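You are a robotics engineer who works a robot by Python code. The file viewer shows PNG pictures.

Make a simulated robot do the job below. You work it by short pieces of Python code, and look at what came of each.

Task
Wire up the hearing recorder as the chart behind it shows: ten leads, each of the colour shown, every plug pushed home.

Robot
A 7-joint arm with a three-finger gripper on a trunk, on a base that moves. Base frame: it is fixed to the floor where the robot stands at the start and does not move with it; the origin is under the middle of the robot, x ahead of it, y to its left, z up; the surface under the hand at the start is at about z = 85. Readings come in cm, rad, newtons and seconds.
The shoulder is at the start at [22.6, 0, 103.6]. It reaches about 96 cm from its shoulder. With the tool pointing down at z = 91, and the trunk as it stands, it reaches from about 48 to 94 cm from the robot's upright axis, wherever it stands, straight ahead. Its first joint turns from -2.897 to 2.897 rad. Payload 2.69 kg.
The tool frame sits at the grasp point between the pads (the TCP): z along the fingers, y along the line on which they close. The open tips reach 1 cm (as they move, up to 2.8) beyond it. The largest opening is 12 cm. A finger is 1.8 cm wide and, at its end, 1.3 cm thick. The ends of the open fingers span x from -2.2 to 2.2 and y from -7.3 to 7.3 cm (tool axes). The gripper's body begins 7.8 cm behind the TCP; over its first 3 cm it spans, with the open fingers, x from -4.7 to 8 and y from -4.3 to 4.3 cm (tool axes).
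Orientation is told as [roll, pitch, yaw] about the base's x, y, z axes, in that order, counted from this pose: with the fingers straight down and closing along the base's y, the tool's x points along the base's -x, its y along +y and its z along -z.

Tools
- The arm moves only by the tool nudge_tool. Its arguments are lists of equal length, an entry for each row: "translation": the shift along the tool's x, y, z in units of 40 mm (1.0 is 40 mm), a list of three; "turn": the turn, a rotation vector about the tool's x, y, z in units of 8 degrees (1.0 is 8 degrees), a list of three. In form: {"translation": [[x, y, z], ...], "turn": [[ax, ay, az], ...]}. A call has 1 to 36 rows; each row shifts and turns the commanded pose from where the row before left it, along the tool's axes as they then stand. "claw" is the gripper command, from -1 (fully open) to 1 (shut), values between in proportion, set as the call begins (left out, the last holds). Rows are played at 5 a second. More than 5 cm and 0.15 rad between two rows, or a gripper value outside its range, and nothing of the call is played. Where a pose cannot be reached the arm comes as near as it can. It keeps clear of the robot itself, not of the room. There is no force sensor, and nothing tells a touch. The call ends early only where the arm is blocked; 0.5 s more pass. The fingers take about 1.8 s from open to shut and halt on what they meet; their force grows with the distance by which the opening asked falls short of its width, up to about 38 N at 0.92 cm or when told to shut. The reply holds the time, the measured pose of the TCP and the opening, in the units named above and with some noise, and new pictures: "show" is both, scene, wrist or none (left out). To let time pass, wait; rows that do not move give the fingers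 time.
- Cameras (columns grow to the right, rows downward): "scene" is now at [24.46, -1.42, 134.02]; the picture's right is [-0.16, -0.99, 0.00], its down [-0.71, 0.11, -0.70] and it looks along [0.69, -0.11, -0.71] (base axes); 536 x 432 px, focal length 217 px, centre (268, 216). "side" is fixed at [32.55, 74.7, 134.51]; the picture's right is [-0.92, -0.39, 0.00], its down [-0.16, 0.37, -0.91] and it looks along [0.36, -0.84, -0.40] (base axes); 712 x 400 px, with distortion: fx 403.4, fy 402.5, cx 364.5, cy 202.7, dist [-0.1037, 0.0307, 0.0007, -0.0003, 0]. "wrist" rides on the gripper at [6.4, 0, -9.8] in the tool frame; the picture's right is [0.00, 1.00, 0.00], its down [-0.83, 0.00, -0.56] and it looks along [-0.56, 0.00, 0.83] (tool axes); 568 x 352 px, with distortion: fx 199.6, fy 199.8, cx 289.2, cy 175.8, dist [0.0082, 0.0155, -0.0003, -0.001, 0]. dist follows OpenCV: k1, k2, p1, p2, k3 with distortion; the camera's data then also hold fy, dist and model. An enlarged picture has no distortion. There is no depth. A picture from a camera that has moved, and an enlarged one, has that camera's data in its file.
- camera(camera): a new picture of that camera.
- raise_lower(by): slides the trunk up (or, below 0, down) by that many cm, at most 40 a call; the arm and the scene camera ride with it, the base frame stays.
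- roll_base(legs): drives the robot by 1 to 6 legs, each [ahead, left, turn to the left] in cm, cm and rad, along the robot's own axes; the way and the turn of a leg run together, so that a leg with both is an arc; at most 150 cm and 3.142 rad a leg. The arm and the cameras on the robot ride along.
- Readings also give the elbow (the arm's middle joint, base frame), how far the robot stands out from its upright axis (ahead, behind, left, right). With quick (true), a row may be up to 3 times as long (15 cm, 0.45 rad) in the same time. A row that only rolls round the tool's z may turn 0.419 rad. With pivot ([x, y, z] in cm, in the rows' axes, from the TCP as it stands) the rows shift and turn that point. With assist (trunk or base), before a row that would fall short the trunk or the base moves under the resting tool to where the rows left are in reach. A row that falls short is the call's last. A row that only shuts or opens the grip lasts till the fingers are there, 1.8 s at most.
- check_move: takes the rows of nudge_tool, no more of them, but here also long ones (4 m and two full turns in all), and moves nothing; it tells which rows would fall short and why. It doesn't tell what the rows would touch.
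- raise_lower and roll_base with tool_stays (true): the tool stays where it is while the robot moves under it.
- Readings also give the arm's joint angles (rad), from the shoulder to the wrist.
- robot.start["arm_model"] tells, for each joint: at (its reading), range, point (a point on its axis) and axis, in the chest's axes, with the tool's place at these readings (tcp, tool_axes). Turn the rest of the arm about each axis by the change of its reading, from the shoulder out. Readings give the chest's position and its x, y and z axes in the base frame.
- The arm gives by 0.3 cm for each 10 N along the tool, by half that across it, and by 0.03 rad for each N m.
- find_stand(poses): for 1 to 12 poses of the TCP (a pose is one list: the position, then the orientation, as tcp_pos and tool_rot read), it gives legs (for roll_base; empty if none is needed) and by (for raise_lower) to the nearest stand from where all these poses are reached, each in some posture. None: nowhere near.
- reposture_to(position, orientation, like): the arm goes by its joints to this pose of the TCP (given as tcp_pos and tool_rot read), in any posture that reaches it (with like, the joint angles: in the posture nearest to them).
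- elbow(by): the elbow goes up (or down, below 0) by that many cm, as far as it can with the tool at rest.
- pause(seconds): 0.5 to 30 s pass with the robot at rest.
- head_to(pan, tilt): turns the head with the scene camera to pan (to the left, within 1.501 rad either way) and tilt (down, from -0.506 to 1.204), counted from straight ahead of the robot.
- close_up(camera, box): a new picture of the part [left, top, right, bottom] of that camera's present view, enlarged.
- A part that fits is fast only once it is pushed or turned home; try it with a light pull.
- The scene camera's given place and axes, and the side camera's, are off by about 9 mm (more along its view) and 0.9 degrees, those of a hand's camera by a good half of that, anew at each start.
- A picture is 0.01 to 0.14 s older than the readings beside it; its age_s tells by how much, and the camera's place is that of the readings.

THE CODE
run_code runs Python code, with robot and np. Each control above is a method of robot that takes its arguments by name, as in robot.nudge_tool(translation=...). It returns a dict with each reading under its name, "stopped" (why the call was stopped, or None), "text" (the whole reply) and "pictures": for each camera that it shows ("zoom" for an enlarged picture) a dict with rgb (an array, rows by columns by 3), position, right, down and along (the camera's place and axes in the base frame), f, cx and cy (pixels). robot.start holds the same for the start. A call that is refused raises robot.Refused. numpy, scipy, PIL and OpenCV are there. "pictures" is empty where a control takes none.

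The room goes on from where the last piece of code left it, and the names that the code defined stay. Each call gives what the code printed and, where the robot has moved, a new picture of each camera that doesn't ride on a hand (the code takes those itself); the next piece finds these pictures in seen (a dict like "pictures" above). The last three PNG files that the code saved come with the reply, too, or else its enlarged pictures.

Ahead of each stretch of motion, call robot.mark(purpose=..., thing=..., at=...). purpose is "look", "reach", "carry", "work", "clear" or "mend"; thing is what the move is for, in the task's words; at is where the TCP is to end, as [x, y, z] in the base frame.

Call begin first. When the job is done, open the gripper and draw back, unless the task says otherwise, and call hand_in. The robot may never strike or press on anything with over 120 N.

Request:
begin()

```text
The code runs in /workdir/runs/start0.
time_s: 0.0
tcp_pos: [49.09, -33.85, 109.53]
tool_rot: [0.002, 0.0, 0.002]
width: 11.97
joint angles: [-0.054, 1.955, 1.096, 1.724, 1.086, 1.941, 1.285]
elbow: [55.38, -1.96, 118.65]
trunk travel left (down, up): [-61.3, 0.0]
robot x, y, heading: [-0.23, 0.07, -0.001]
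stands out: [62.5, 30.6, 30.6, 42.0]
chest position: [12.62, 0.03, 103.58]
chest axes: [[1.0, 0.0, 0.0], [0.0, 1.0, 0.0], [0.0, 0.0, 1.0]]
head pan, tilt: [-0.159, 0.796]
at 0 s; pictures: scene, side
```

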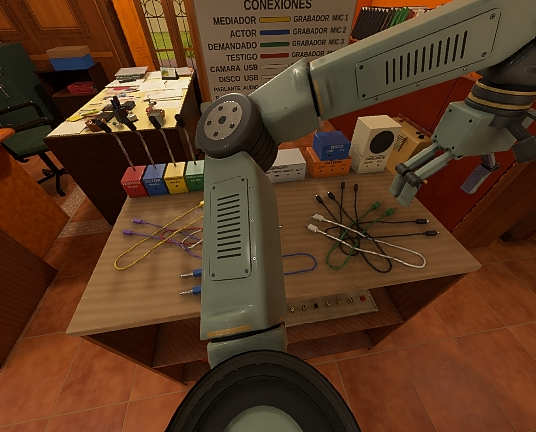

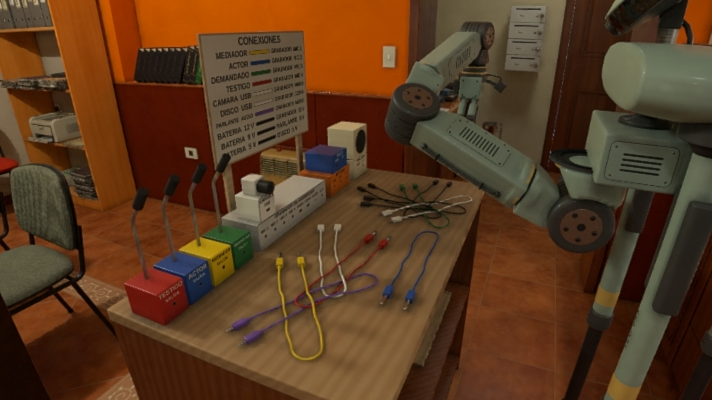

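```python
print(robot.start.keys())
print(robot.start['arm_model'])
import json, os
from PIL import Image
def sv(p,name):
    Image.fromarray(p['rgb']).save(name)
r=robot.close_up(camera='side',box=[190,20,330,170]); p=r['pictures']['zoom']; print(p['rgb'].shape,{k:v for k,v in p.items() if k!='rgb'}); sv(p,'a.png')
r=robot.close_up(camera='side',box=[110,180,290,330]); p=r['pictures']['zoom']; sv(p,'b.png')
r=robot.close_up(camera='side',box=[220,110,380,250]); p=r['pictures']['zoom']; sv(p,'c.png')
print(r['text'])
```

```text
dict_keys(['stopped', 'text', 'time_s', 'tcp_pos', 'tool_rot', 'width', 'joint angles', 'elbow', 'trunk travel left (down, up)', 'robot x, y, heading', 'stands out', 'chest position', 'chest axes', 'head pan, tilt', 'pictures', 'arm_model'])
{'at': [-0.05376, 1.95512, 1.09607, 1.72386, 1.08525, 1.94081, 1.28474], 'range': [[-2.86234, 2.86234], [-1.15192, 2.16421], [-2.56563, 2.56563], [0.03491, 2.56563], [-2.86234, 2.86234], [-2.00713, 2.00713], [-3.00197, 3.00197]], 'point': [[10.0, 0.0, 10.0], [10.0, 0.0, 0.0], [20.0, 0.54, 4.05], [42.89, -1.37, 14.99], [43.02, -11.98, 20.69], [36.58, -33.88, 29.54], [36.58, -33.88, 22.54]], 'axis': [[0.0, 0.0, -1.0], [0.0538, -0.9986, 0.0], [0.9257, 0.0498, 0.3749], [0.3575, -0.4385, -0.8246], [-0.263, -0.8944, 0.3616], [0.9594, -0.2821, 0.0], [0.0, 0.0, -1.0]], 'slides': [False, False, False, False, False, False, False], 'tcp': [36.58, -33.88, 6.0], 'tool_axes': [[-1.0, 0.0, 0.0], [0.0, 1.0, 0.0], [0.0, 0.0, -1.0]]}
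(398, 712, 3) {'position': array([ 32.55,  74.7 , 134.51]), 'right': array([-0.9198, -0.3924,  0.    ]), 'down': array([-0.1586,  0.3718, -0.9147]), 'along': array([ 0.3589, -0.8413, -0.4042]), 'f': 1016.4, 'cx': 628.1, 'cy': 480.2, 'age_s': 0.128}
2.79 times; it has an f, cx and cy of its own
at 0 s; pictures: a.png, b.png, c.png
```

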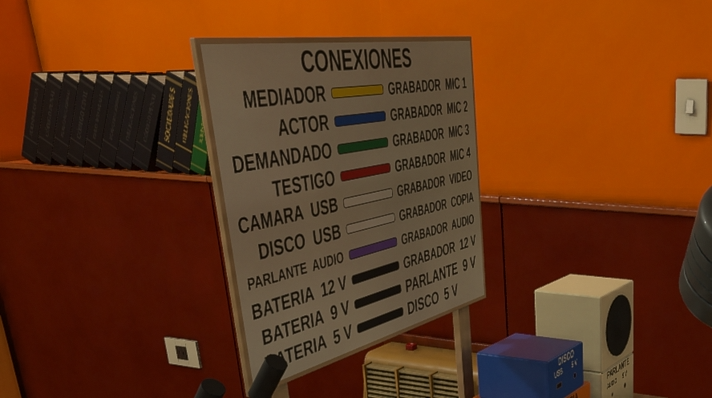

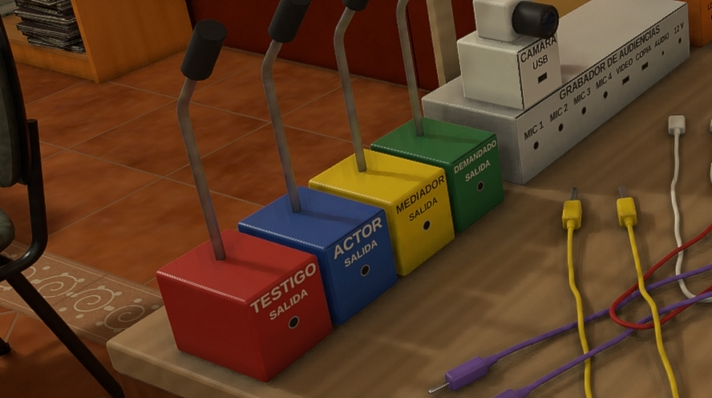

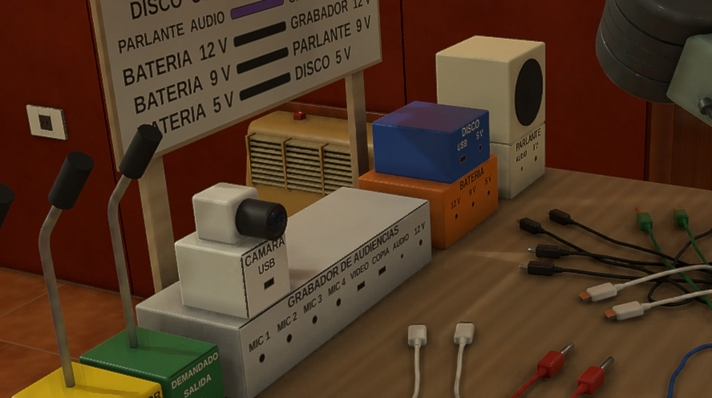

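```python
def zoom(cam,box,name=None):
    r=robot.close_up(camera=cam,box=list(box)); p=r['pictures']['zoom']
    if name: sv(p,name)
    return p
z1=zoom('side',[210,215,400,370],'a.png')
z2=zoom('side',[345,165,480,240],'b.png')
z3=zoom('scene',[300,170,450,290],'c.png')
```

```text
at 0 s; pictures: a.png, b.png, c.png
```

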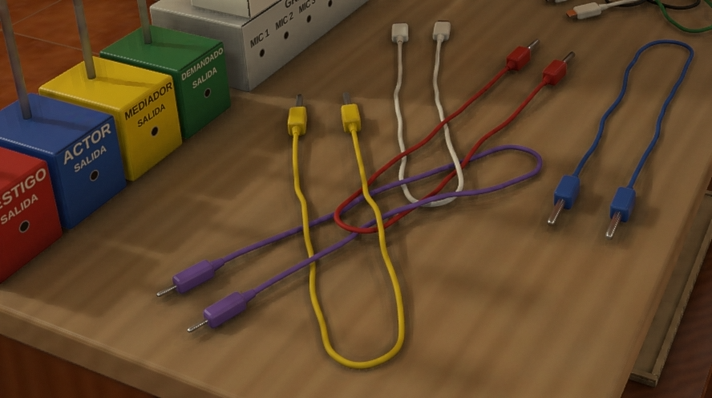

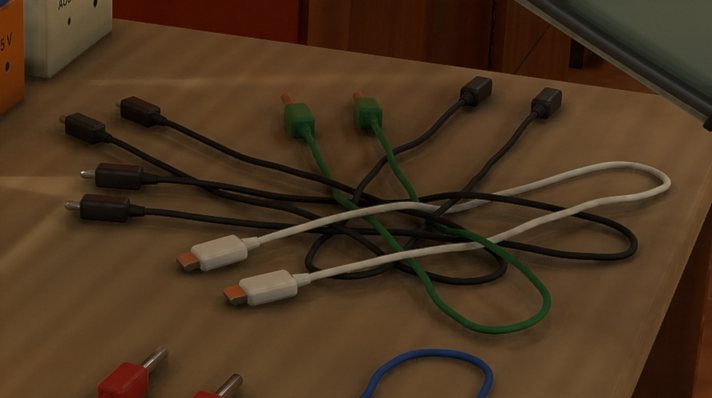

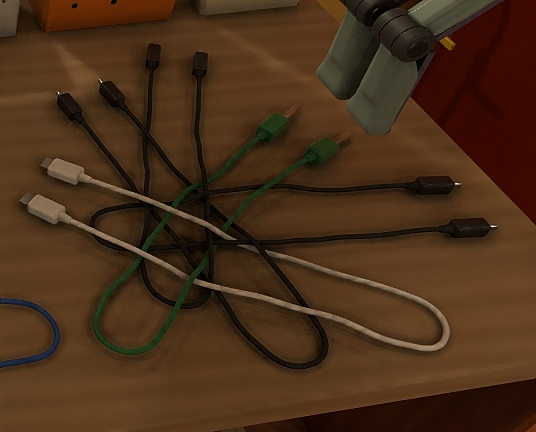

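```python
z4=zoom('scene',[105,190,225,305],'a.png')
z5=zoom('scene',[265,105,405,195],'b.png')
z6=zoom('scene',[110,130,220,210],'c.png')
print({k:v for k,v in robot.start['pictures']['scene'].items() if k!='rgb'})
print({k:v for k,v in robot.start['pictures']['side'].items() if k!='rgb'})
```

```text
{'position': array([ 24.46,  -1.42, 134.02]), 'right': array([-0.1582, -0.9874,  0.    ]), 'down': array([-0.7059,  0.1131, -0.6992]), 'along': array([ 0.6904, -0.1106, -0.7149]), 'f': 216.7, 'cx': 268.0, 'cy': 216.0, 'age_s': 0.131}
{'position': array([ 32.55,  74.7 , 134.51]), 'right': array([-0.9198, -0.3924,  0.    ]), 'down': array([-0.1586,  0.3718, -0.9147]), 'along': array([ 0.3589, -0.8413, -0.4042]), 'f': 403.4, 'cx': 364.5, 'cy': 202.7, 'fy': 402.5, 'dist': array([-0.1037,  0.0307,  0.0007, -0.0003,  0.    ]), 'model': 'radial', 'age_s': 0.128}
at 0 s; pictures: a.png, b.png, c.png
```

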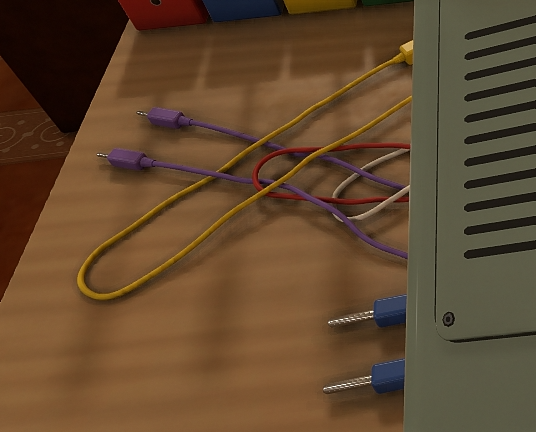

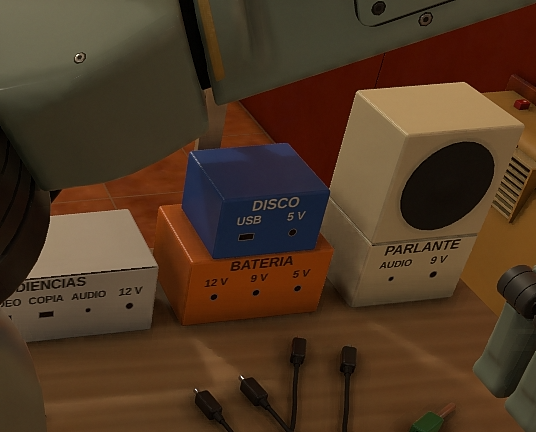

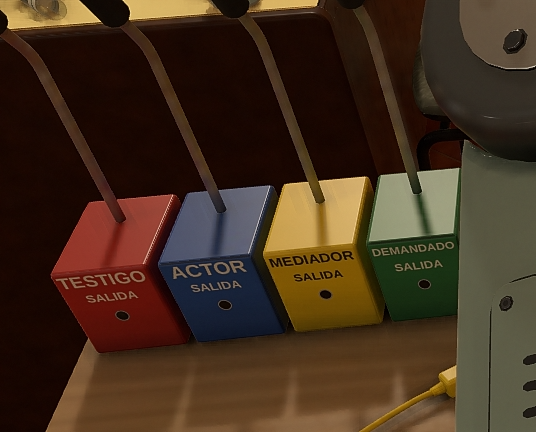

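```python
r=robot.camera(camera='wrist'); w0=r['pictures']['wrist']; print({k:v for k,v in w0.items() if k!='rgb'}); 
Image.fromarray(w0['rgb']).resize((1136,704),Image.LANCZOS).save('a.png')
print(r['text'])
z=zoom('side',[420,50,530,140],'b.png')
z=zoom('scene',[380,90,530,220],'c.png')
```

```text
{'position': array([ 42.87, -33.95, 119.41]), 'right': array([-4.2e-03,  1.0e+00,  8.0e-04]), 'down': array([0.8315, 0.0031, 0.5555]), 'along': array([ 0.5555,  0.003 , -0.8315]), 'f': 199.6, 'cx': 289.2, 'cy': 175.8, 'fy': 199.8, 'dist': array([ 0.0082,  0.0155, -0.0003, -0.001 ,  0.    ]), 'model': 'radial', 'age_s': 0.114}
taken
at 0 s; pictures: a.png, b.png, c.png
```

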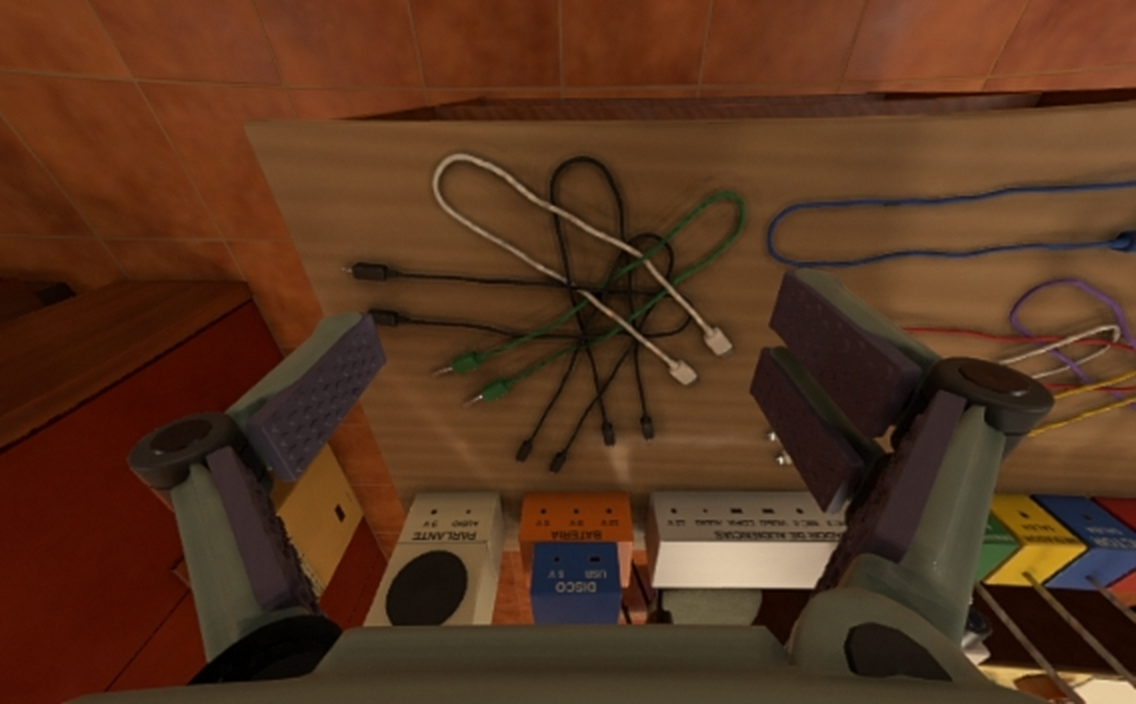

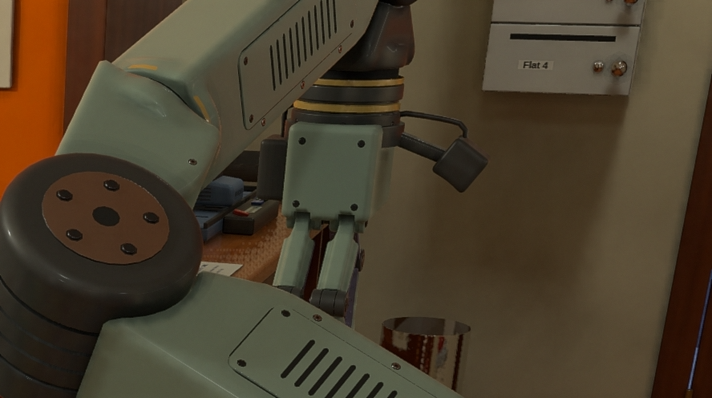

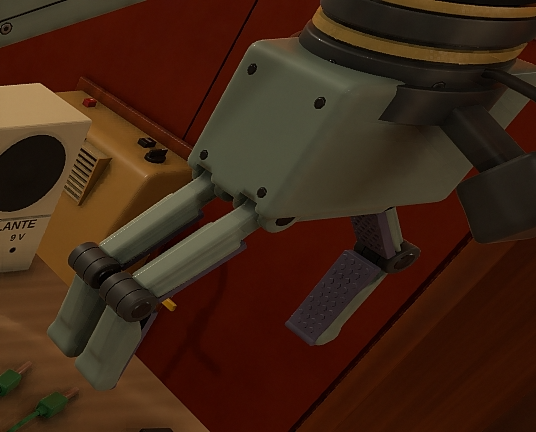

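```python
P=[];A=[]
for i in range(8):
    r=robot.camera(camera='wrist'); p=r['pictures']['wrist']; P.append(p['position']); A.append(np.r_[p['right'],p['along']])
print(np.array(P)); print(np.array(A)); print(r.keys())
z7=zoom('wrist',[165,105,275,215],'a.png'); print(z7['rgb'].shape,z7['f'])
z8=zoom('wrist',[245,160,375,240],'b.png')
z9=zoom('wrist',[200,235,320,310],'c.png')
```

```text
[[ 42.87 -33.95 119.41]
 [ 42.87 -33.95 119.41]
 [ 42.87 -33.95 119.41]
 [ 42.87 -33.95 119.41]
 [ 42.87 -33.95 119.41]
 [ 42.87 -33.95 119.41]
 [ 42.87 -33.95 119.41]
 [ 42.87 -33.95 119.41]]
[[-4.200e-03  1.000e+00  8.000e-04  5.555e-01  3.000e-03 -8.315e-01]
 [-4.200e-03  1.000e+00  8.000e-04  5.555e-01  3.000e-03 -8.315e-01]
 [-4.200e-03  1.000e+00  8.000e-04  5.555e-01  3.000e-03 -8.315e-01]
 [-4.200e-03  1.000e+00  8.000e-04  5.555e-01  3.000e-03 -8.315e-01]
 [-4.200e-03  1.000e+00  8.000e-04  5.555e-01  3.000e-03 -8.315e-01]
 [-4.200e-03  1.000e+00  8.000e-04  5.555e-01  3.000e-03 -8.315e-01]
 [-4.200e-03  1.000e+00  8.000e-04  5.555e-01  3.000e-03 -8.315e-01]
 [-4.200e-03  1.000e+00  8.000e-04  5.555e-01  3.000e-03 -8.315e-01]]
dict_keys(['stopped', 'text', 'taken', 'pictures'])
(351, 568, 3) 638.6
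at 0 s; pictures: a.png, b.png, c.png
```

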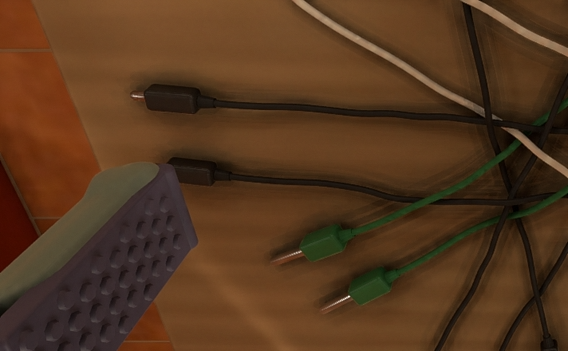

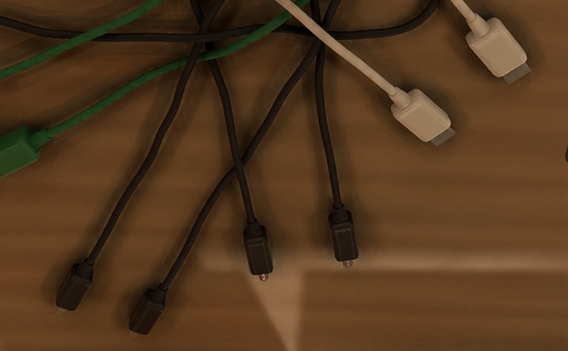

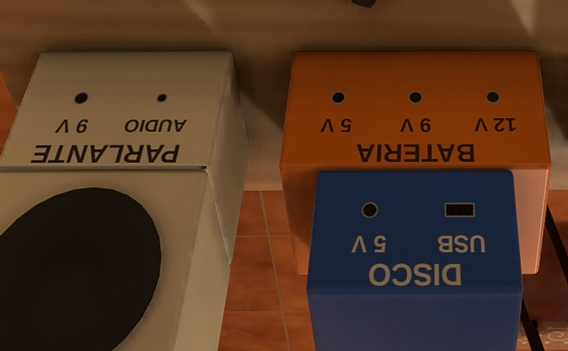

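```python
lib = r'''
import numpy as np, cv2, pickle
from PIL import Image, ImageDraw
from scipy.spatial.transform import Rotation as Rot
from scipy.optimize import least_squares
np.set_printoptions(precision=3,suppress=True,linewidth=160)
def camR(p):
    R=np.array([p['right'],p['down'],p['along']],float).T
    U,S,V=np.linalg.svd(R); return U@V
def norm_pt(p,u,v):
    if p.get('dist') is not None:
        K=np.array([[p['f'],0,p['cx']],[0,p.get('fy',p['f']),p['cy']],[0,0,1]],float)
        q=cv2.undistortPoints(np.array([[[u,v]]],float),K,np.array(p['dist'],float))[0,0]
        return np.array([q[0],q[1]])
    return np.array([(u-p['cx'])/p['f'],(v-p['cy'])/p.get('fy',p['f'])])
def pose(p,d=None):
    R=camR(p); t=np.array(p['position'],float)
    if d is not None:
        t=t+R@d[:3]; R=R@Rot.from_rotvec(d[3:6]).as_matrix()
    return R,t
def ray(p,u,v,d=None):
    R,t=pose(p,d); q=norm_pt(p,u,v); w=R@np.array([q[0],q[1],1.]); return t,w/np.linalg.norm(w)
def proj(p,X,d=None):
    R,t=pose(p,d); X=np.asarray(X,float); c=(X-t)@R; x=c[...,0]/c[...,2]; y=c[...,1]/c[...,2]
    if p.get('dist') is not None:
        k1,k2,p1,p2,k3=p['dist']; r2=x*x+y*y; g=1+k1*r2+k2*r2*r2+k3*r2**3
        x,y=x*g+2*p1*x*y+p2*(r2+2*x*x), y*g+p1*(r2+2*y*y)+2*p2*x*y
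    return np.stack([p['f']*x+p['cx'],p.get('fy',p['f'])*y+p['cy']],-1)
def onz(p,u,v,z,d=None):
    t,w=ray(p,u,v,d); return t+w*(z-t[2])/w[2]
def tri(rays):
    A=np.zeros((3,3));b=np.zeros(3)
    for t,w in rays:
        M=np.eye(3)-np.outer(w,w);A+=M;b+=M@t
    X=np.linalg.solve(A,b)
    return X,[round(float(np.linalg.norm(np.cross(X-t,w))),2) for t,w in rays]
'''
open('lib.py','w').write(lib); exec(lib)
S0=robot.start['pictures']['scene']; D0=robot.start['pictures']['side']
zb=zoom('side',[110,180,290,330]); zc=zoom('side',[220,110,380,250])
obs={
 'TESTIGO':[(z6,122,315),(zb,293,322)],
 'ACTOR':[(z6,225,305),(zb,365,270)],
 'MEDIADOR':[(z6,325,294),(zb,426,225)],
 'DEMANDADO':[(z6,424,284),(zb,480,186)],
 'G12':[(z5,129,305),(zc,421,242),(w0,337,255)],
 'B12':[(z5,214,297),(zc,456,216),(z9,492,97)],
 'B9':[(z5,256,292),(zc,473,204),(z9,415,97)],
 'B5':[(z5,297,288),(zc,488,193),(z9,338,97)],
 'DUSB':[(z5,247,236),(zc,463,158),(z9,459,210)],
 'D5':[(z5,292,232),(zc,481,148),(z9,370,210)],
 'PAUD':[(z5,391,279),(zc,522,169),(z9,162,97)],
 'P9':[(z5,433,274),(zc,536,158),(z9,81,98)],
}
for k,v in obs.items():
    print(k,*tri([ray(*o) for o in v]))
print('table pts')
print(tri([ray(z4,139,113),ray(z1,157,293)]))
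print(tri([ray(z4,98,155),ray(z1,188,330)]))
print(tri([ray(z3,461,185),ray(z7,131,95)]))
print(tri([ray(z3,155,22),ray(z9,535,51)]))
```

```text
TESTIGO [88.542 34.    87.595] [0.06, 0.06]
ACTOR [88.468 27.105 87.627] [0.03, 0.03]
MEDIADOR [88.461 20.282 87.706] [0.02, 0.02]
DEMANDADO [88.422 13.41  87.732] [0.07, 0.07]
G12 [ 87.403 -22.101  88.639] [0.7, 0.43, 0.41]
B12 [ 87.451 -30.374  88.661] [0.73, 0.47, 0.43]
B9 [ 87.377 -34.489  88.739] [0.78, 0.52, 0.44]
B5 [ 87.428 -38.61   88.706] [0.81, 0.53, 0.45]
DUSB [ 87.35  -32.325  94.919] [0.73, 0.46, 0.4]
D5 [ 87.233 -36.551  94.935] [0.74, 0.53, 0.38]
PAUD [ 87.193 -47.976  88.847] [0.91, 0.6, 0.51]
P9 [ 87.116 -52.23   88.996] [0.93, 0.59, 0.52]
table pts
(array([77.064, 33.514, 84.92 ]), [0.12, 0.12])
(array([72.762, 35.462, 84.871]), [0.09, 0.09])
(array([ 54.957, -49.844,  92.464]), [1.23, 1.23])
(array([ 70.351, -29.899,  98.853]), [0.12, 0.12])
at 0 s; pictures: 025_zoom.png, 026_zoom.png
```

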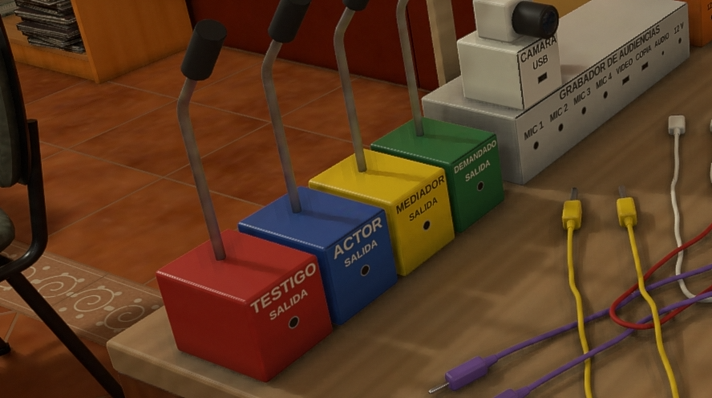

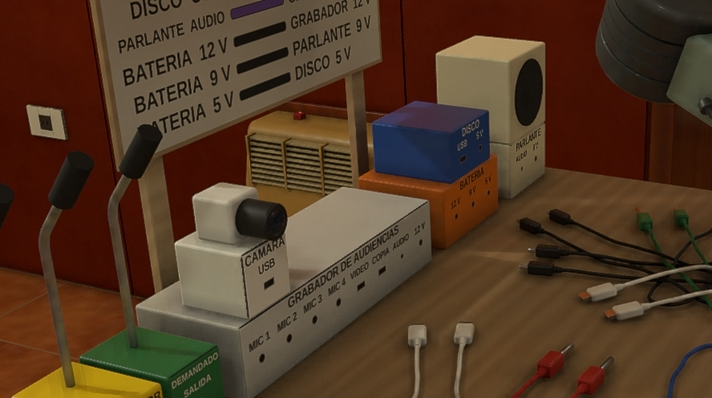

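```python
import time
lib2=r'''
SZ={'scene':(536,432),'side':(712,400),'wrist':(568,352)}
def mosaic(cam,box,sc=6):
    W,H=SZ[cam]; tw,th=W/sc,H/sc
    l,t,r_,b=box
    nx=max(1,int(np.ceil((r_-l-tw)/(tw*0.88)))+1); ny=max(1,int(np.ceil((b-t-th)/(th*0.88)))+1)
    xs=np.linspace(l,r_-tw,nx) if nx>1 else [(l+r_-tw)/2]; ys=np.linspace(t,b-th,ny) if ny>1 else [(t+b-th)/2]
    T=[]
    for y in ys:
        for x in xs:
            x0=min(max(0,x),W-tw); y0=min(max(0,y),H-th)
            T.append(robot.close_up(camera=cam,box=[float(x0),float(y0),float(x0+tw),float(y0+th)])['pictures']['zoom'])
    f={'scene':216.7,'side':403.4,'wrist':199.6}[cam]*sc
    ex=np.array([[(0-p['cx'])/p['f'],(0-p['cy'])/p['f'],(p['rgb'].shape[1]-p['cx'])/p['f'],(p['rgb'].shape[0]-p['cy'])/p['f']] for p in T])
    x0,y0=ex[:,0].min(),ex[:,1].min(); x1,y1=ex[:,2].max(),ex[:,3].max()
    Wm,Hm=int((x1-x0)*f),int((y1-y0)*f); cx,cy=-x0*f,-y0*f
    acc=np.zeros((Hm,Wm,3),np.float32); wt=np.zeros((Hm,Wm),np.float32)
    for p in T:
        s=f/p['f']; h,w=p['rgb'].shape[:2]
        M=np.array([[s,0,cx-0.5-s*(p['cx']-0.5)],[0,s,cy-0.5-s*(p['cy']-0.5)]])
        m=np.minimum(np.minimum(np.arange(w),np.arange(w)[::-1])[None,:],np.minimum(np.arange(h),np.arange(h)[::-1])[:,None]).astype(np.float32)
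        m=np.clip(m-1,0,20)+1e-4
        mw=cv2.warpAffine(m,M,(Wm,Hm))
        acc+=cv2.warpAffine(p['rgb'].astype(np.float32),M,(Wm,Hm),flags=cv2.INTER_CUBIC,borderMode=cv2.BORDER_REPLICATE)*mw[...,None]; wt+=mw
    img=np.clip(acc/np.maximum(wt,1e-9)[...,None],0,255).astype(np.uint8)
    q={k:T[0][k] for k in ('position','right','down','along')}
    q.update(rgb=img,f=f,cx=cx-0.5,cy=cy-0.5,cam=cam,ntiles=len(T))
    return q
def bright(img,g=0.7):
    return (255*(np.clip(img,0,255)/255.)**g).astype(np.uint8)
def crop(p,c,hw,hh=None,s=1,g=0.7,grid=50,marks=None,lines=None):
    hh=hh or hw; x0,y0=int(round(c[0]-hw)),int(round(c[1]-hh))
    M=np.array([[s,0,-s*x0+(s-1)/2],[0,s,-s*y0+(s-1)/2]],float)
    im=cv2.warpAffine(p['rgb'],M,(int(2*hw*s),int(2*hh*s)),flags=cv2.INTER_CUBIC if s>=1 else cv2.INTER_AREA)
    im=np.ascontiguousarray(bright(im,g))
    f=lambda u,v:(s*(u-x0)+(s-1)/2,s*(v-y0)+(s-1)/2)
    I=lambda u,v:tuple(int(round(a*16)) for a in f(u,v))
    if grid:
        for u in range((x0//grid+1)*grid,x0+int(2*hw),grid):
            a=int(round(f(u,0)[0])); cv2.line(im,(a,0),(a,7),(255,255,255),1); cv2.putText(im,str(u),(a-14,19),0,0.36,(255,255,255),1,cv2.LINE_AA)
        for v in range((y0//grid+1)*grid,y0+int(2*hh),grid):
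            a=int(round(f(0,v)[1])); cv2.line(im,(0,a),(7,a),(255,255,255),1); cv2.putText(im,str(v),(9,a+4),0,0.36,(255,255,255),1,cv2.LINE_AA)
    for m in (marks if marks is not None else []):
        cv2.circle(im,I(m[0],m[1]),24,(0,255,255),-1,cv2.LINE_AA,4)
    for L in (lines if lines is not None else []):
        cv2.line(im,I(*L[0]),I(*L[1]),L[2] if len(L)>2 else (0,255,255),1,cv2.LINE_AA,4)
    return im
def put(im,name): Image.fromarray(im).save(name)
def sheet(ims,n):
    h=max(i.shape[0] for i in ims); w=max(i.shape[1] for i in ims); R=(len(ims)+n-1)//n
    o=np.zeros((R*(h+2),n*(w+2),3),np.uint8)
    for k,i in enumerate(ims): o[(k//n)*(h+2):(k//n)*(h+2)+i.shape[0],(k%n)*(w+2):(k%n)*(w+2)+i.shape[1]]=i
    return o
'''
open('lib2.py','w').write(lib2); exec(lib2)
t=time.time()
MS0=mosaic('scene',[60,110,490,340]); print(time.time()-t,MS0['ntiles'],MS0['rgb'].shape)
MD0=mosaic('side',[105,110,490,375]); print(time.time()-t,MD0['ntiles'],MD0['rgb'].shape)
MW0=mosaic('wrist',[110,45,568,320]); print(time.time()-t,MW0['ntiles'],MW0['rgb'].shape)
for m,n in ((MS0,'a.png'),(MD0,'b.png'),(MW0,'c.png')):
    h,w=m['rgb'].shape[:2]; put(crop(m,(w/2,h/2),w//2,h//2,s=0.6,grid=100),n)
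```

```text
42.30803442001343 24 (1380, 2579, 3)
92.21752142906189 20 (1682, 2443, 3)
181.19132256507874 36 (1639, 2677, 3)
at 0 s; pictures: a.png, b.png, c.png
```

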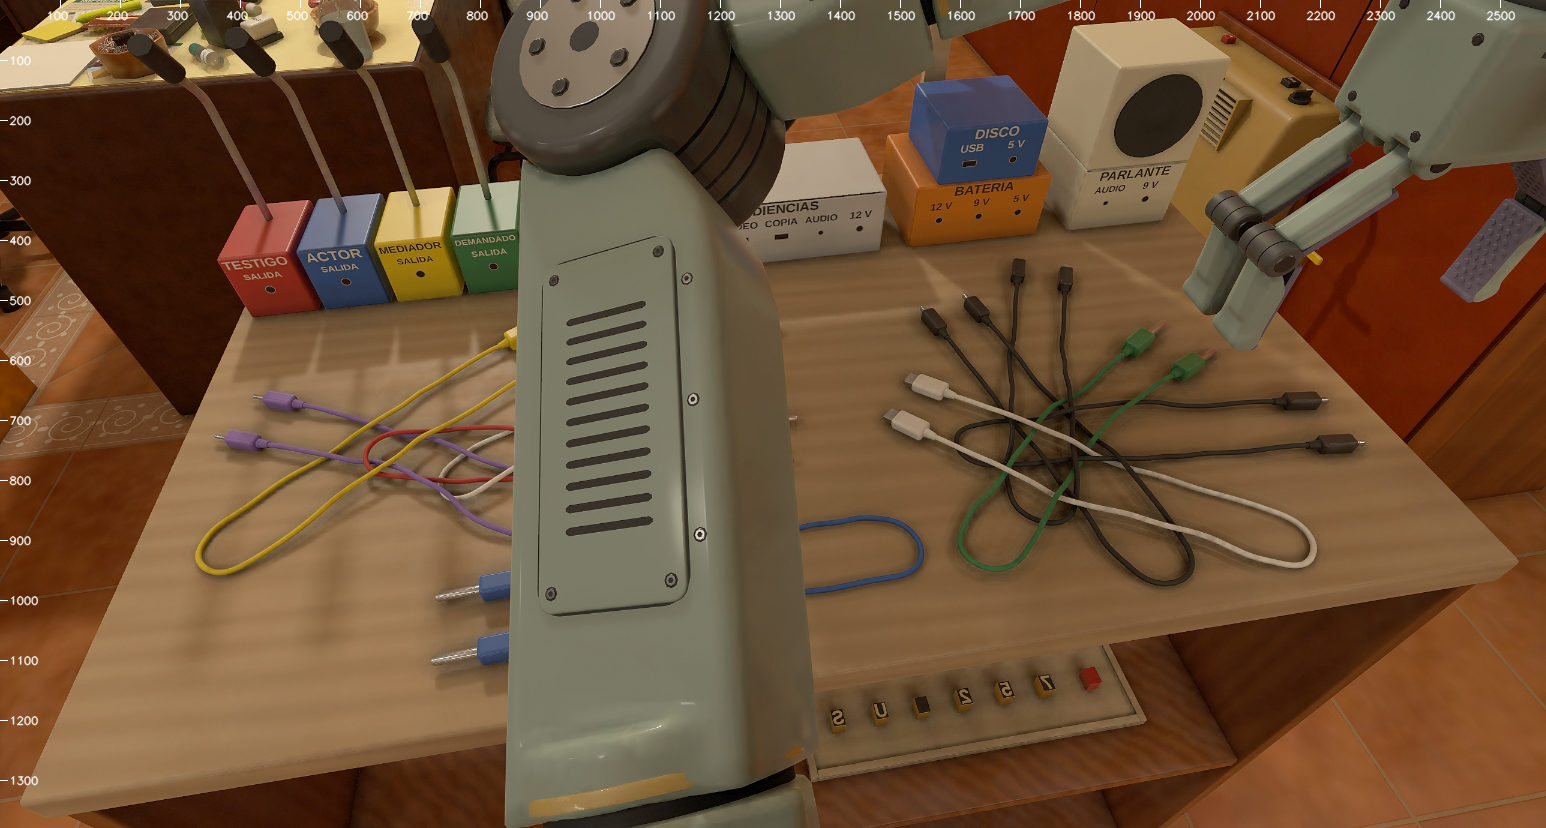

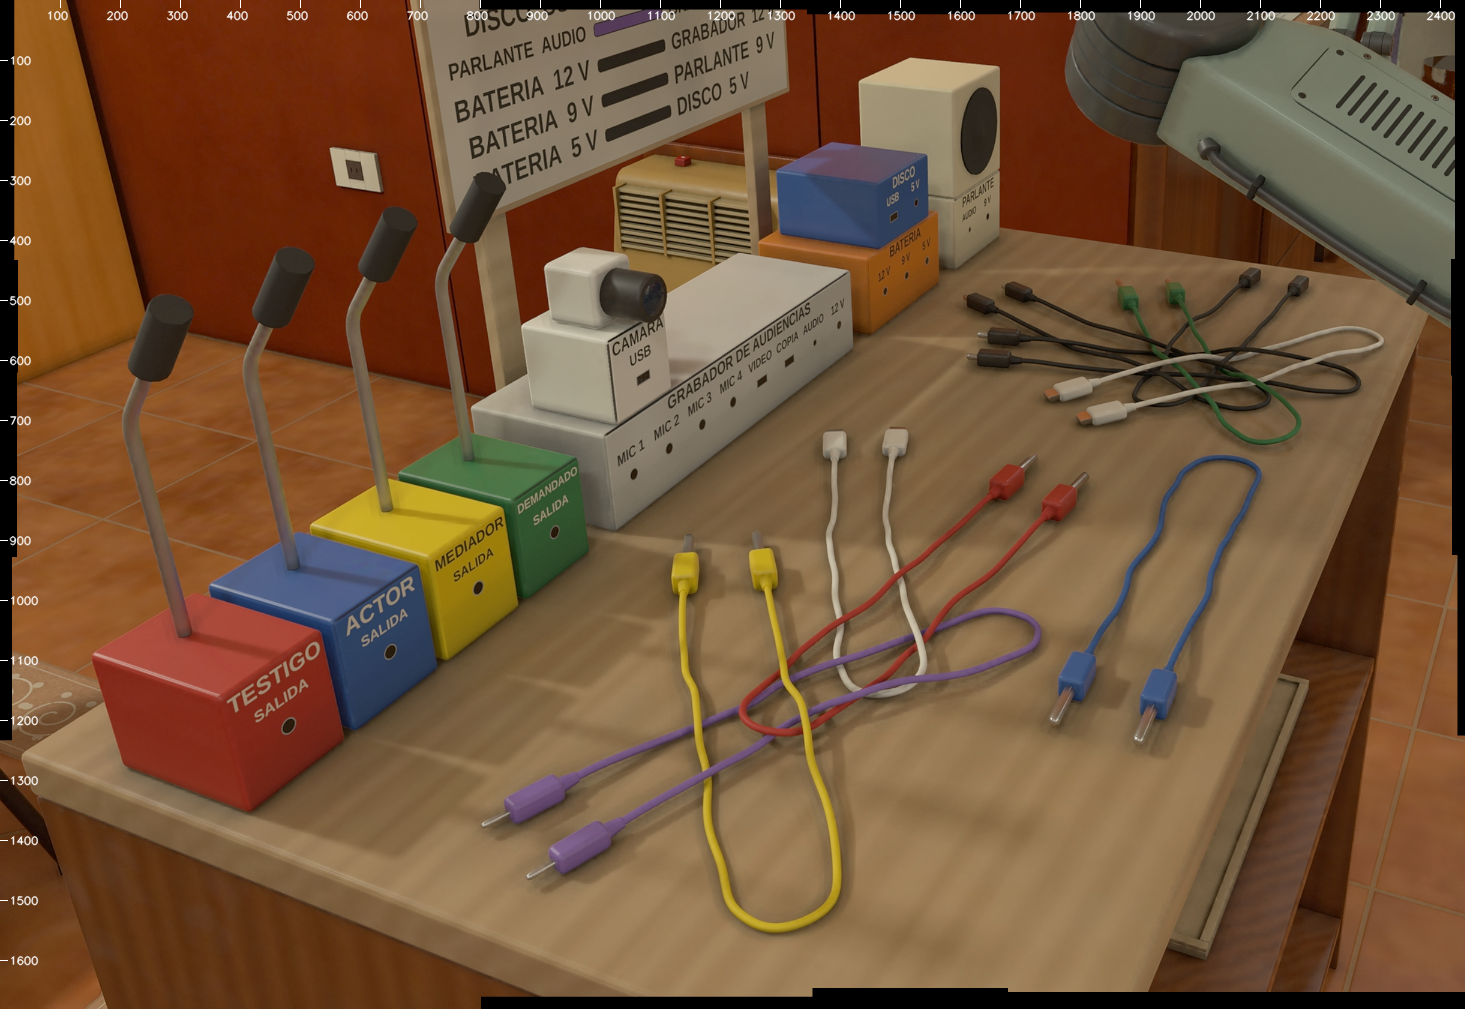

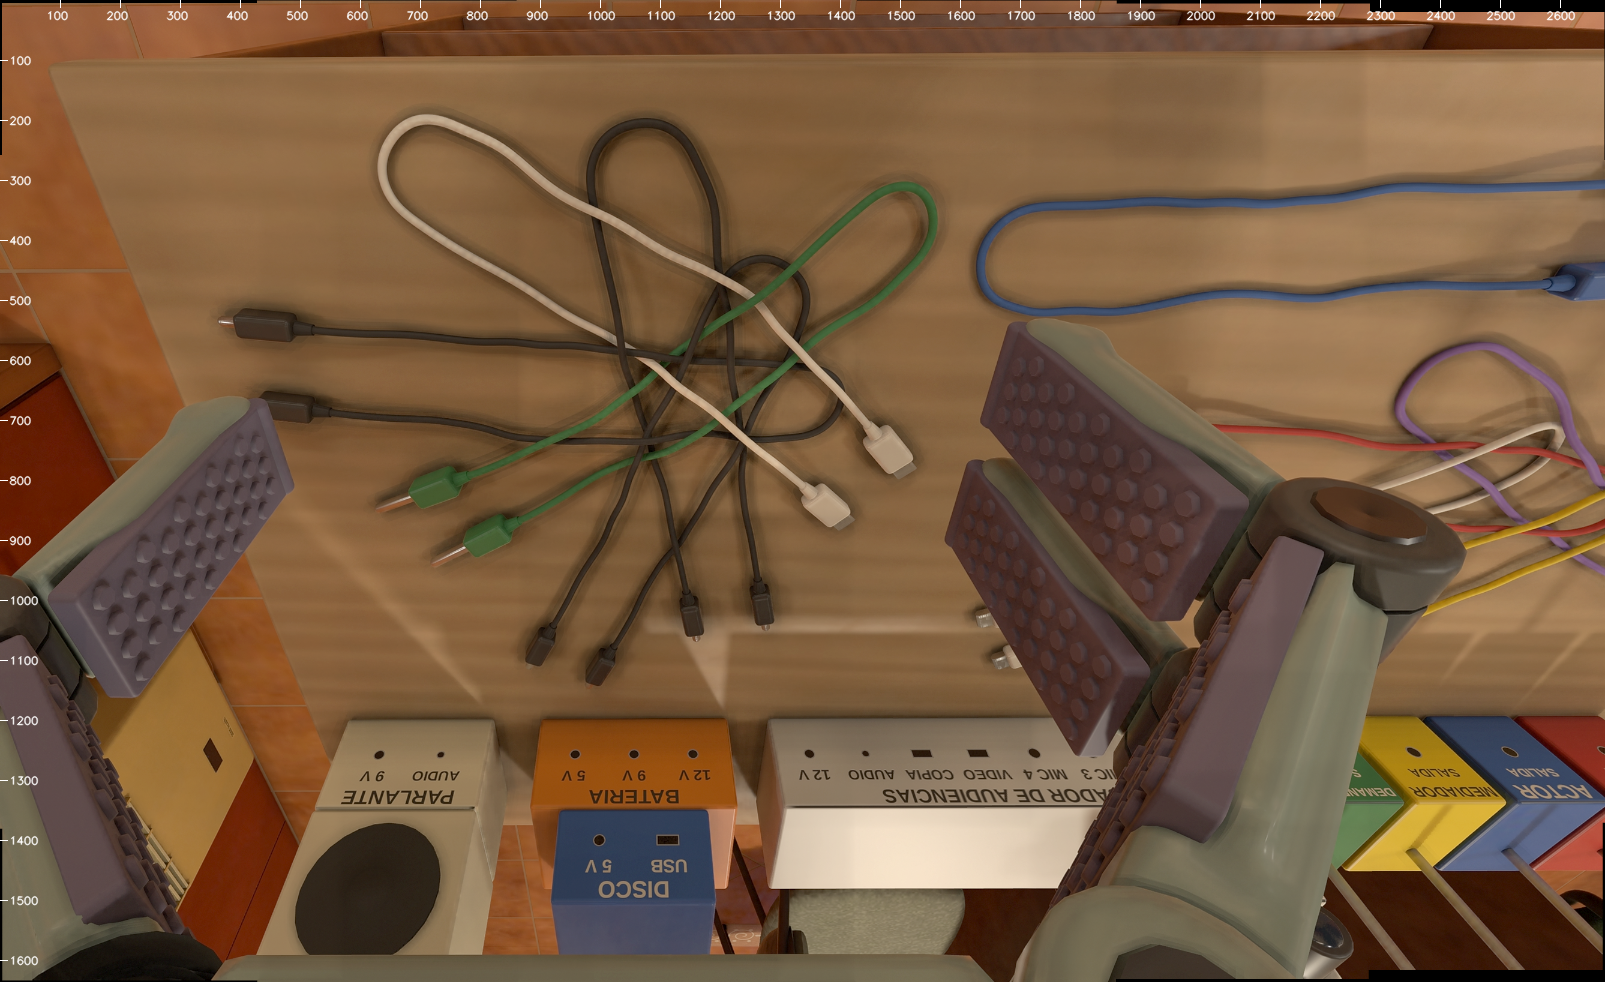

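```python
put(crop(MW0,(1180,600),260,210,s=2.4,g=0.6),'a.png')
put(crop(MD0,(1400,1150),260,190,s=2.4,g=0.7),'b.png')
put(crop(MD0,(1950,600),360,160,s=2,g=0.6),'c.png')
```

```text
at 0 s; pictures: a.png, b.png, c.png
```

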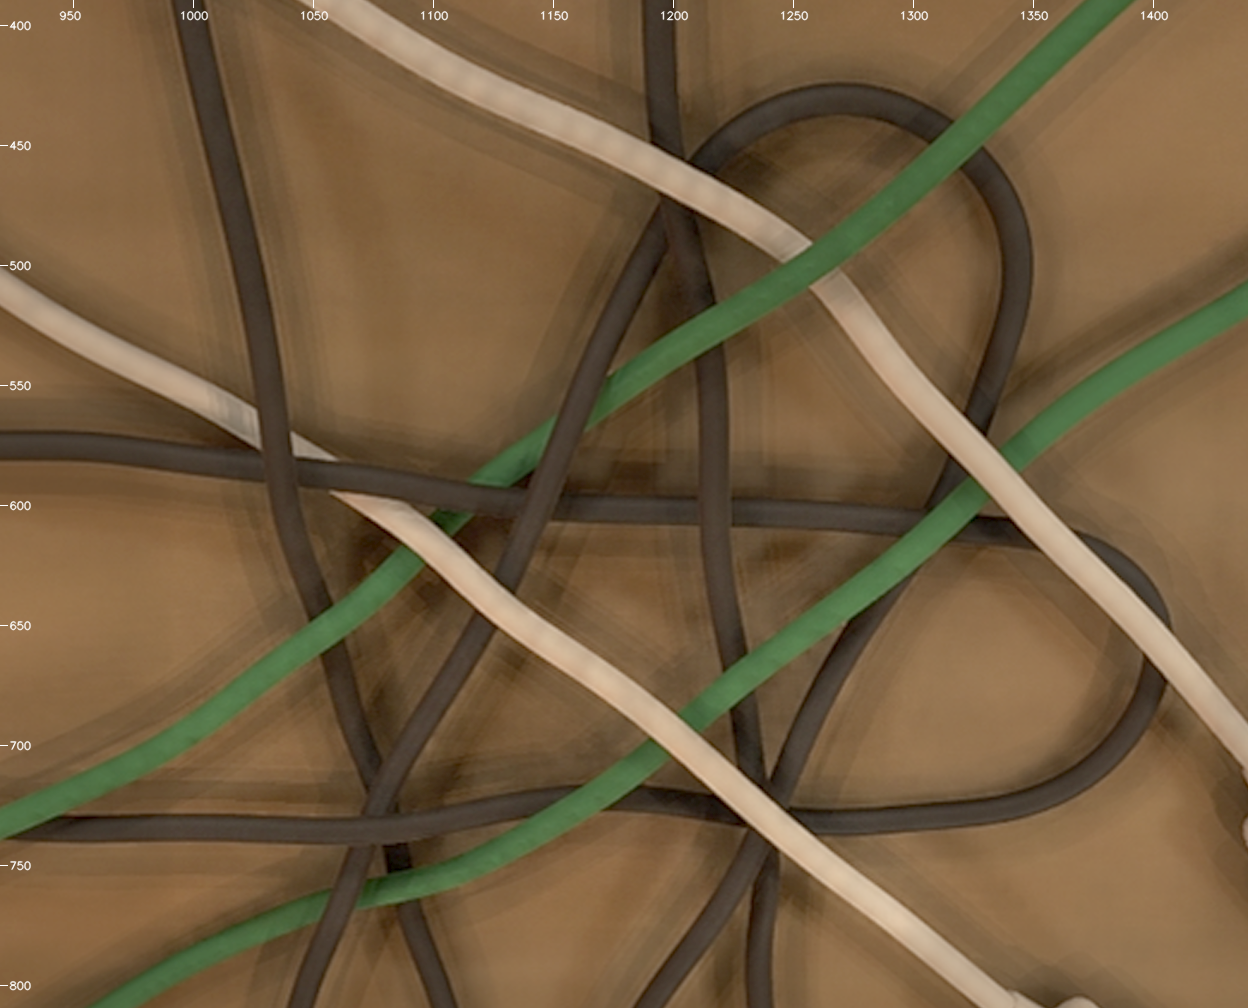

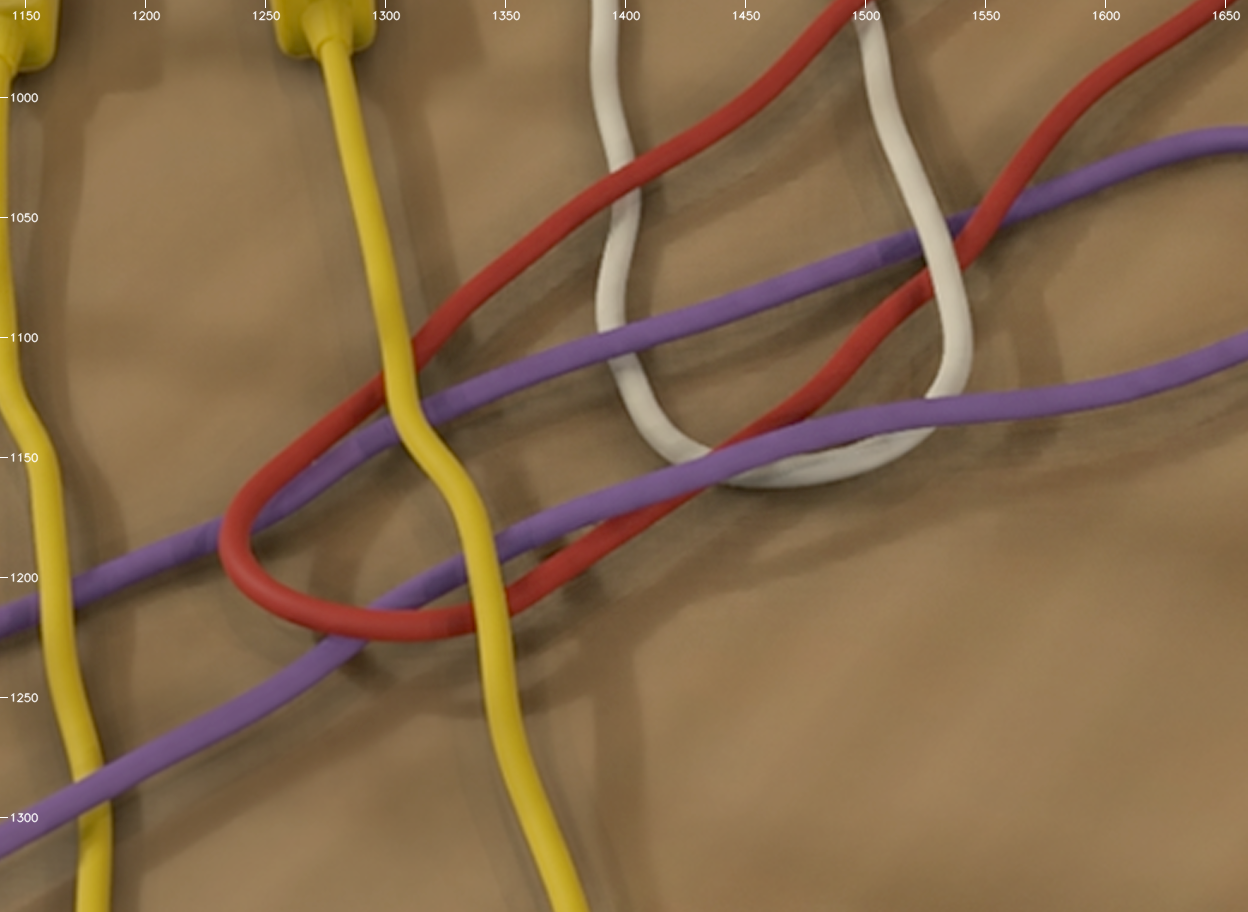

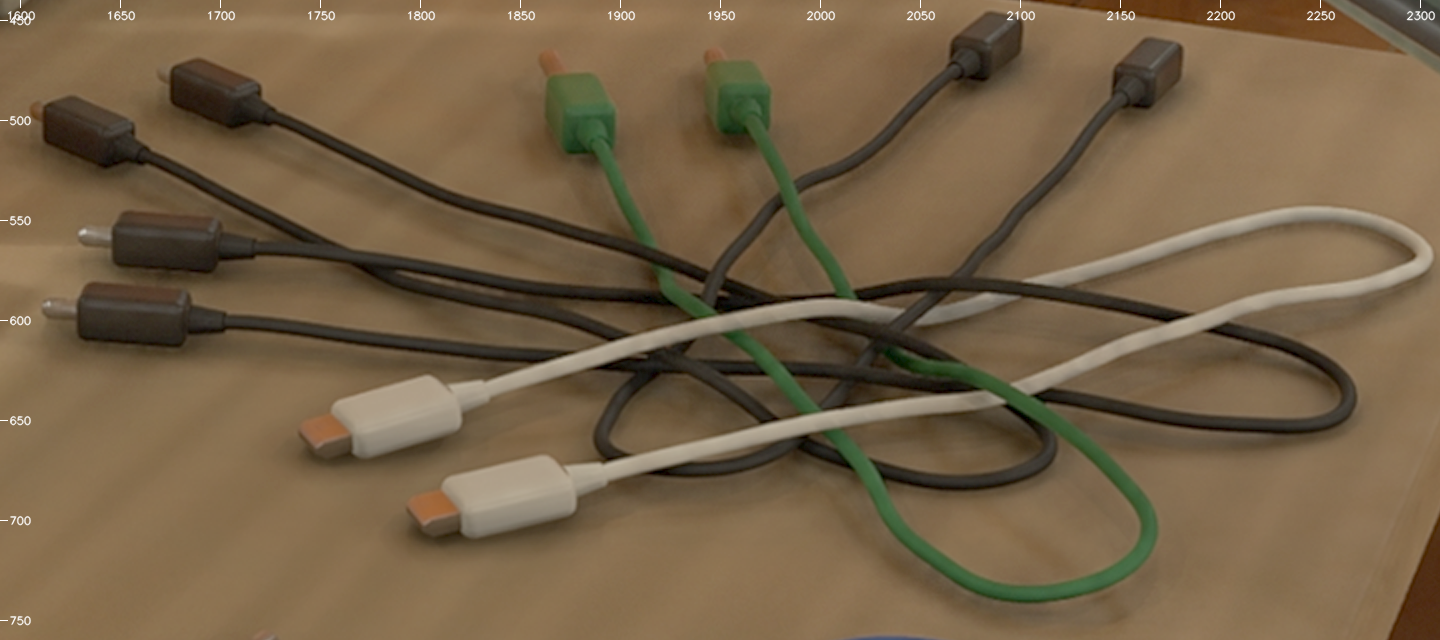

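```python
lib3=r'''
def blob(p,u,v,rad=16,frac=0.5):
    img=p['rgb'].astype(np.float32); u0,v0=int(round(u)),int(round(v)); R=int(rad*2)
    y0,x0=max(0,v0-R),max(0,u0-R)
    sub=img[y0:v0+R+1,x0:u0+R+1]; g=cv2.GaussianBlur(sub.max(2),(0,0),0.6)
    yy,xx=np.mgrid[:g.shape[0],:g.shape[1]]; rr=np.hypot(xx+x0-u,yy+y0-v)
    gs=cv2.GaussianBlur(g,(0,0),max(1,rad/8))
    k=np.argmin(np.where(rr<rad*0.7,gs,1e9)); ky,kx=np.unravel_index(k,g.shape)
    lo=gs[ky,kx]; hi=np.median(g[(rr>rad)&(rr<rad*1.6)]); th=lo+(hi-lo)*frac
    S=4; G=cv2.resize(g,None,fx=S,fy=S,interpolation=cv2.INTER_CUBIC)
    n,lab=cv2.connectedComponents((G<th).astype(np.uint8)); m=(lab==lab[ky*S+2,kx*S+2]).astype(np.uint8)
    cs,_=cv2.findContours(m,cv2.RETR_EXTERNAL,cv2.CHAIN_APPROX_NONE); c=cv2.convexHull(max(cs,key=cv2.contourArea)); M=cv2.moments(c)
    cx,cy=M['m10']/M['m00'],M['m01']/M['m00']
    cont=(c[:,0,:]+0.5)/S-0.5+[x0,y0]
    return np.array([(cx+0.5)/S-0.5+x0,(cy+0.5)/S-0.5+y0]),M['m00']/S/S,cont
'''
open('lib3.py','w').write(lib3); exec(lib3)
g={'S':{'TES':(270,289),'ACT':(346,282),'MED':(420,274),'DEM':(493,266),'COP':(781,236),'GAU':(821,232),'G12':(859,228),'B12':(939,220),'B9':(978,216),'B5':(1018,212),'DUS':(969,163),'D5':(1013,159),'PAU':(1105,203),'P9':(1145,199)},
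'D':{'TES':(289,725),'ACT':(390,651),'MED':(478,587),'DEM':(554,532),'M1':(634,474),'M2':(669,448),'M3':(702,424),'M4':(733,402),'VID':(762,381),'COP':(789,361),'GAU':(815,343),'G12':(839,325),'CAM':(643,377),'B12':(885,291),'B9':(906,276),'B5':(927,261),'DUS':(894,217),'D5':(916,203),'PAU':(970,229),'P9':(988,216)},
'W':{'P9':(379,754),'PAU':(441,754),'B5':(575,754),'B9':(634,754),'B12':(693,754),'D5':(599,840),'DUS':(667,840),'G12':(809,753),'GAU':(865,753),'COP':(921,753),'VID':(977,753),'M4':(1034,752),'MED':(1413,752),'ACT':(1510,751)}}
M0={'S':MS0,'D':MD0,'W':MW0}
OB=[];ims=[]
for c in g:
    for k,(u,v) in g[c].items():
        uv,a,cont=blob(M0[c],u/0.6,v/0.6,rad=13)
        OB.append((k,c,M0[c],uv))
        im=crop(M0[c],uv,24,s=3,grid=0,marks=[uv]); cv2.putText(im,c+k+' %d'%a,(2,12),0,0.4,(255,255,0)); ims.append(im)
put(sheet(ims,10),'a.png')
```

```text
at 0 s; pictures: a.png
```

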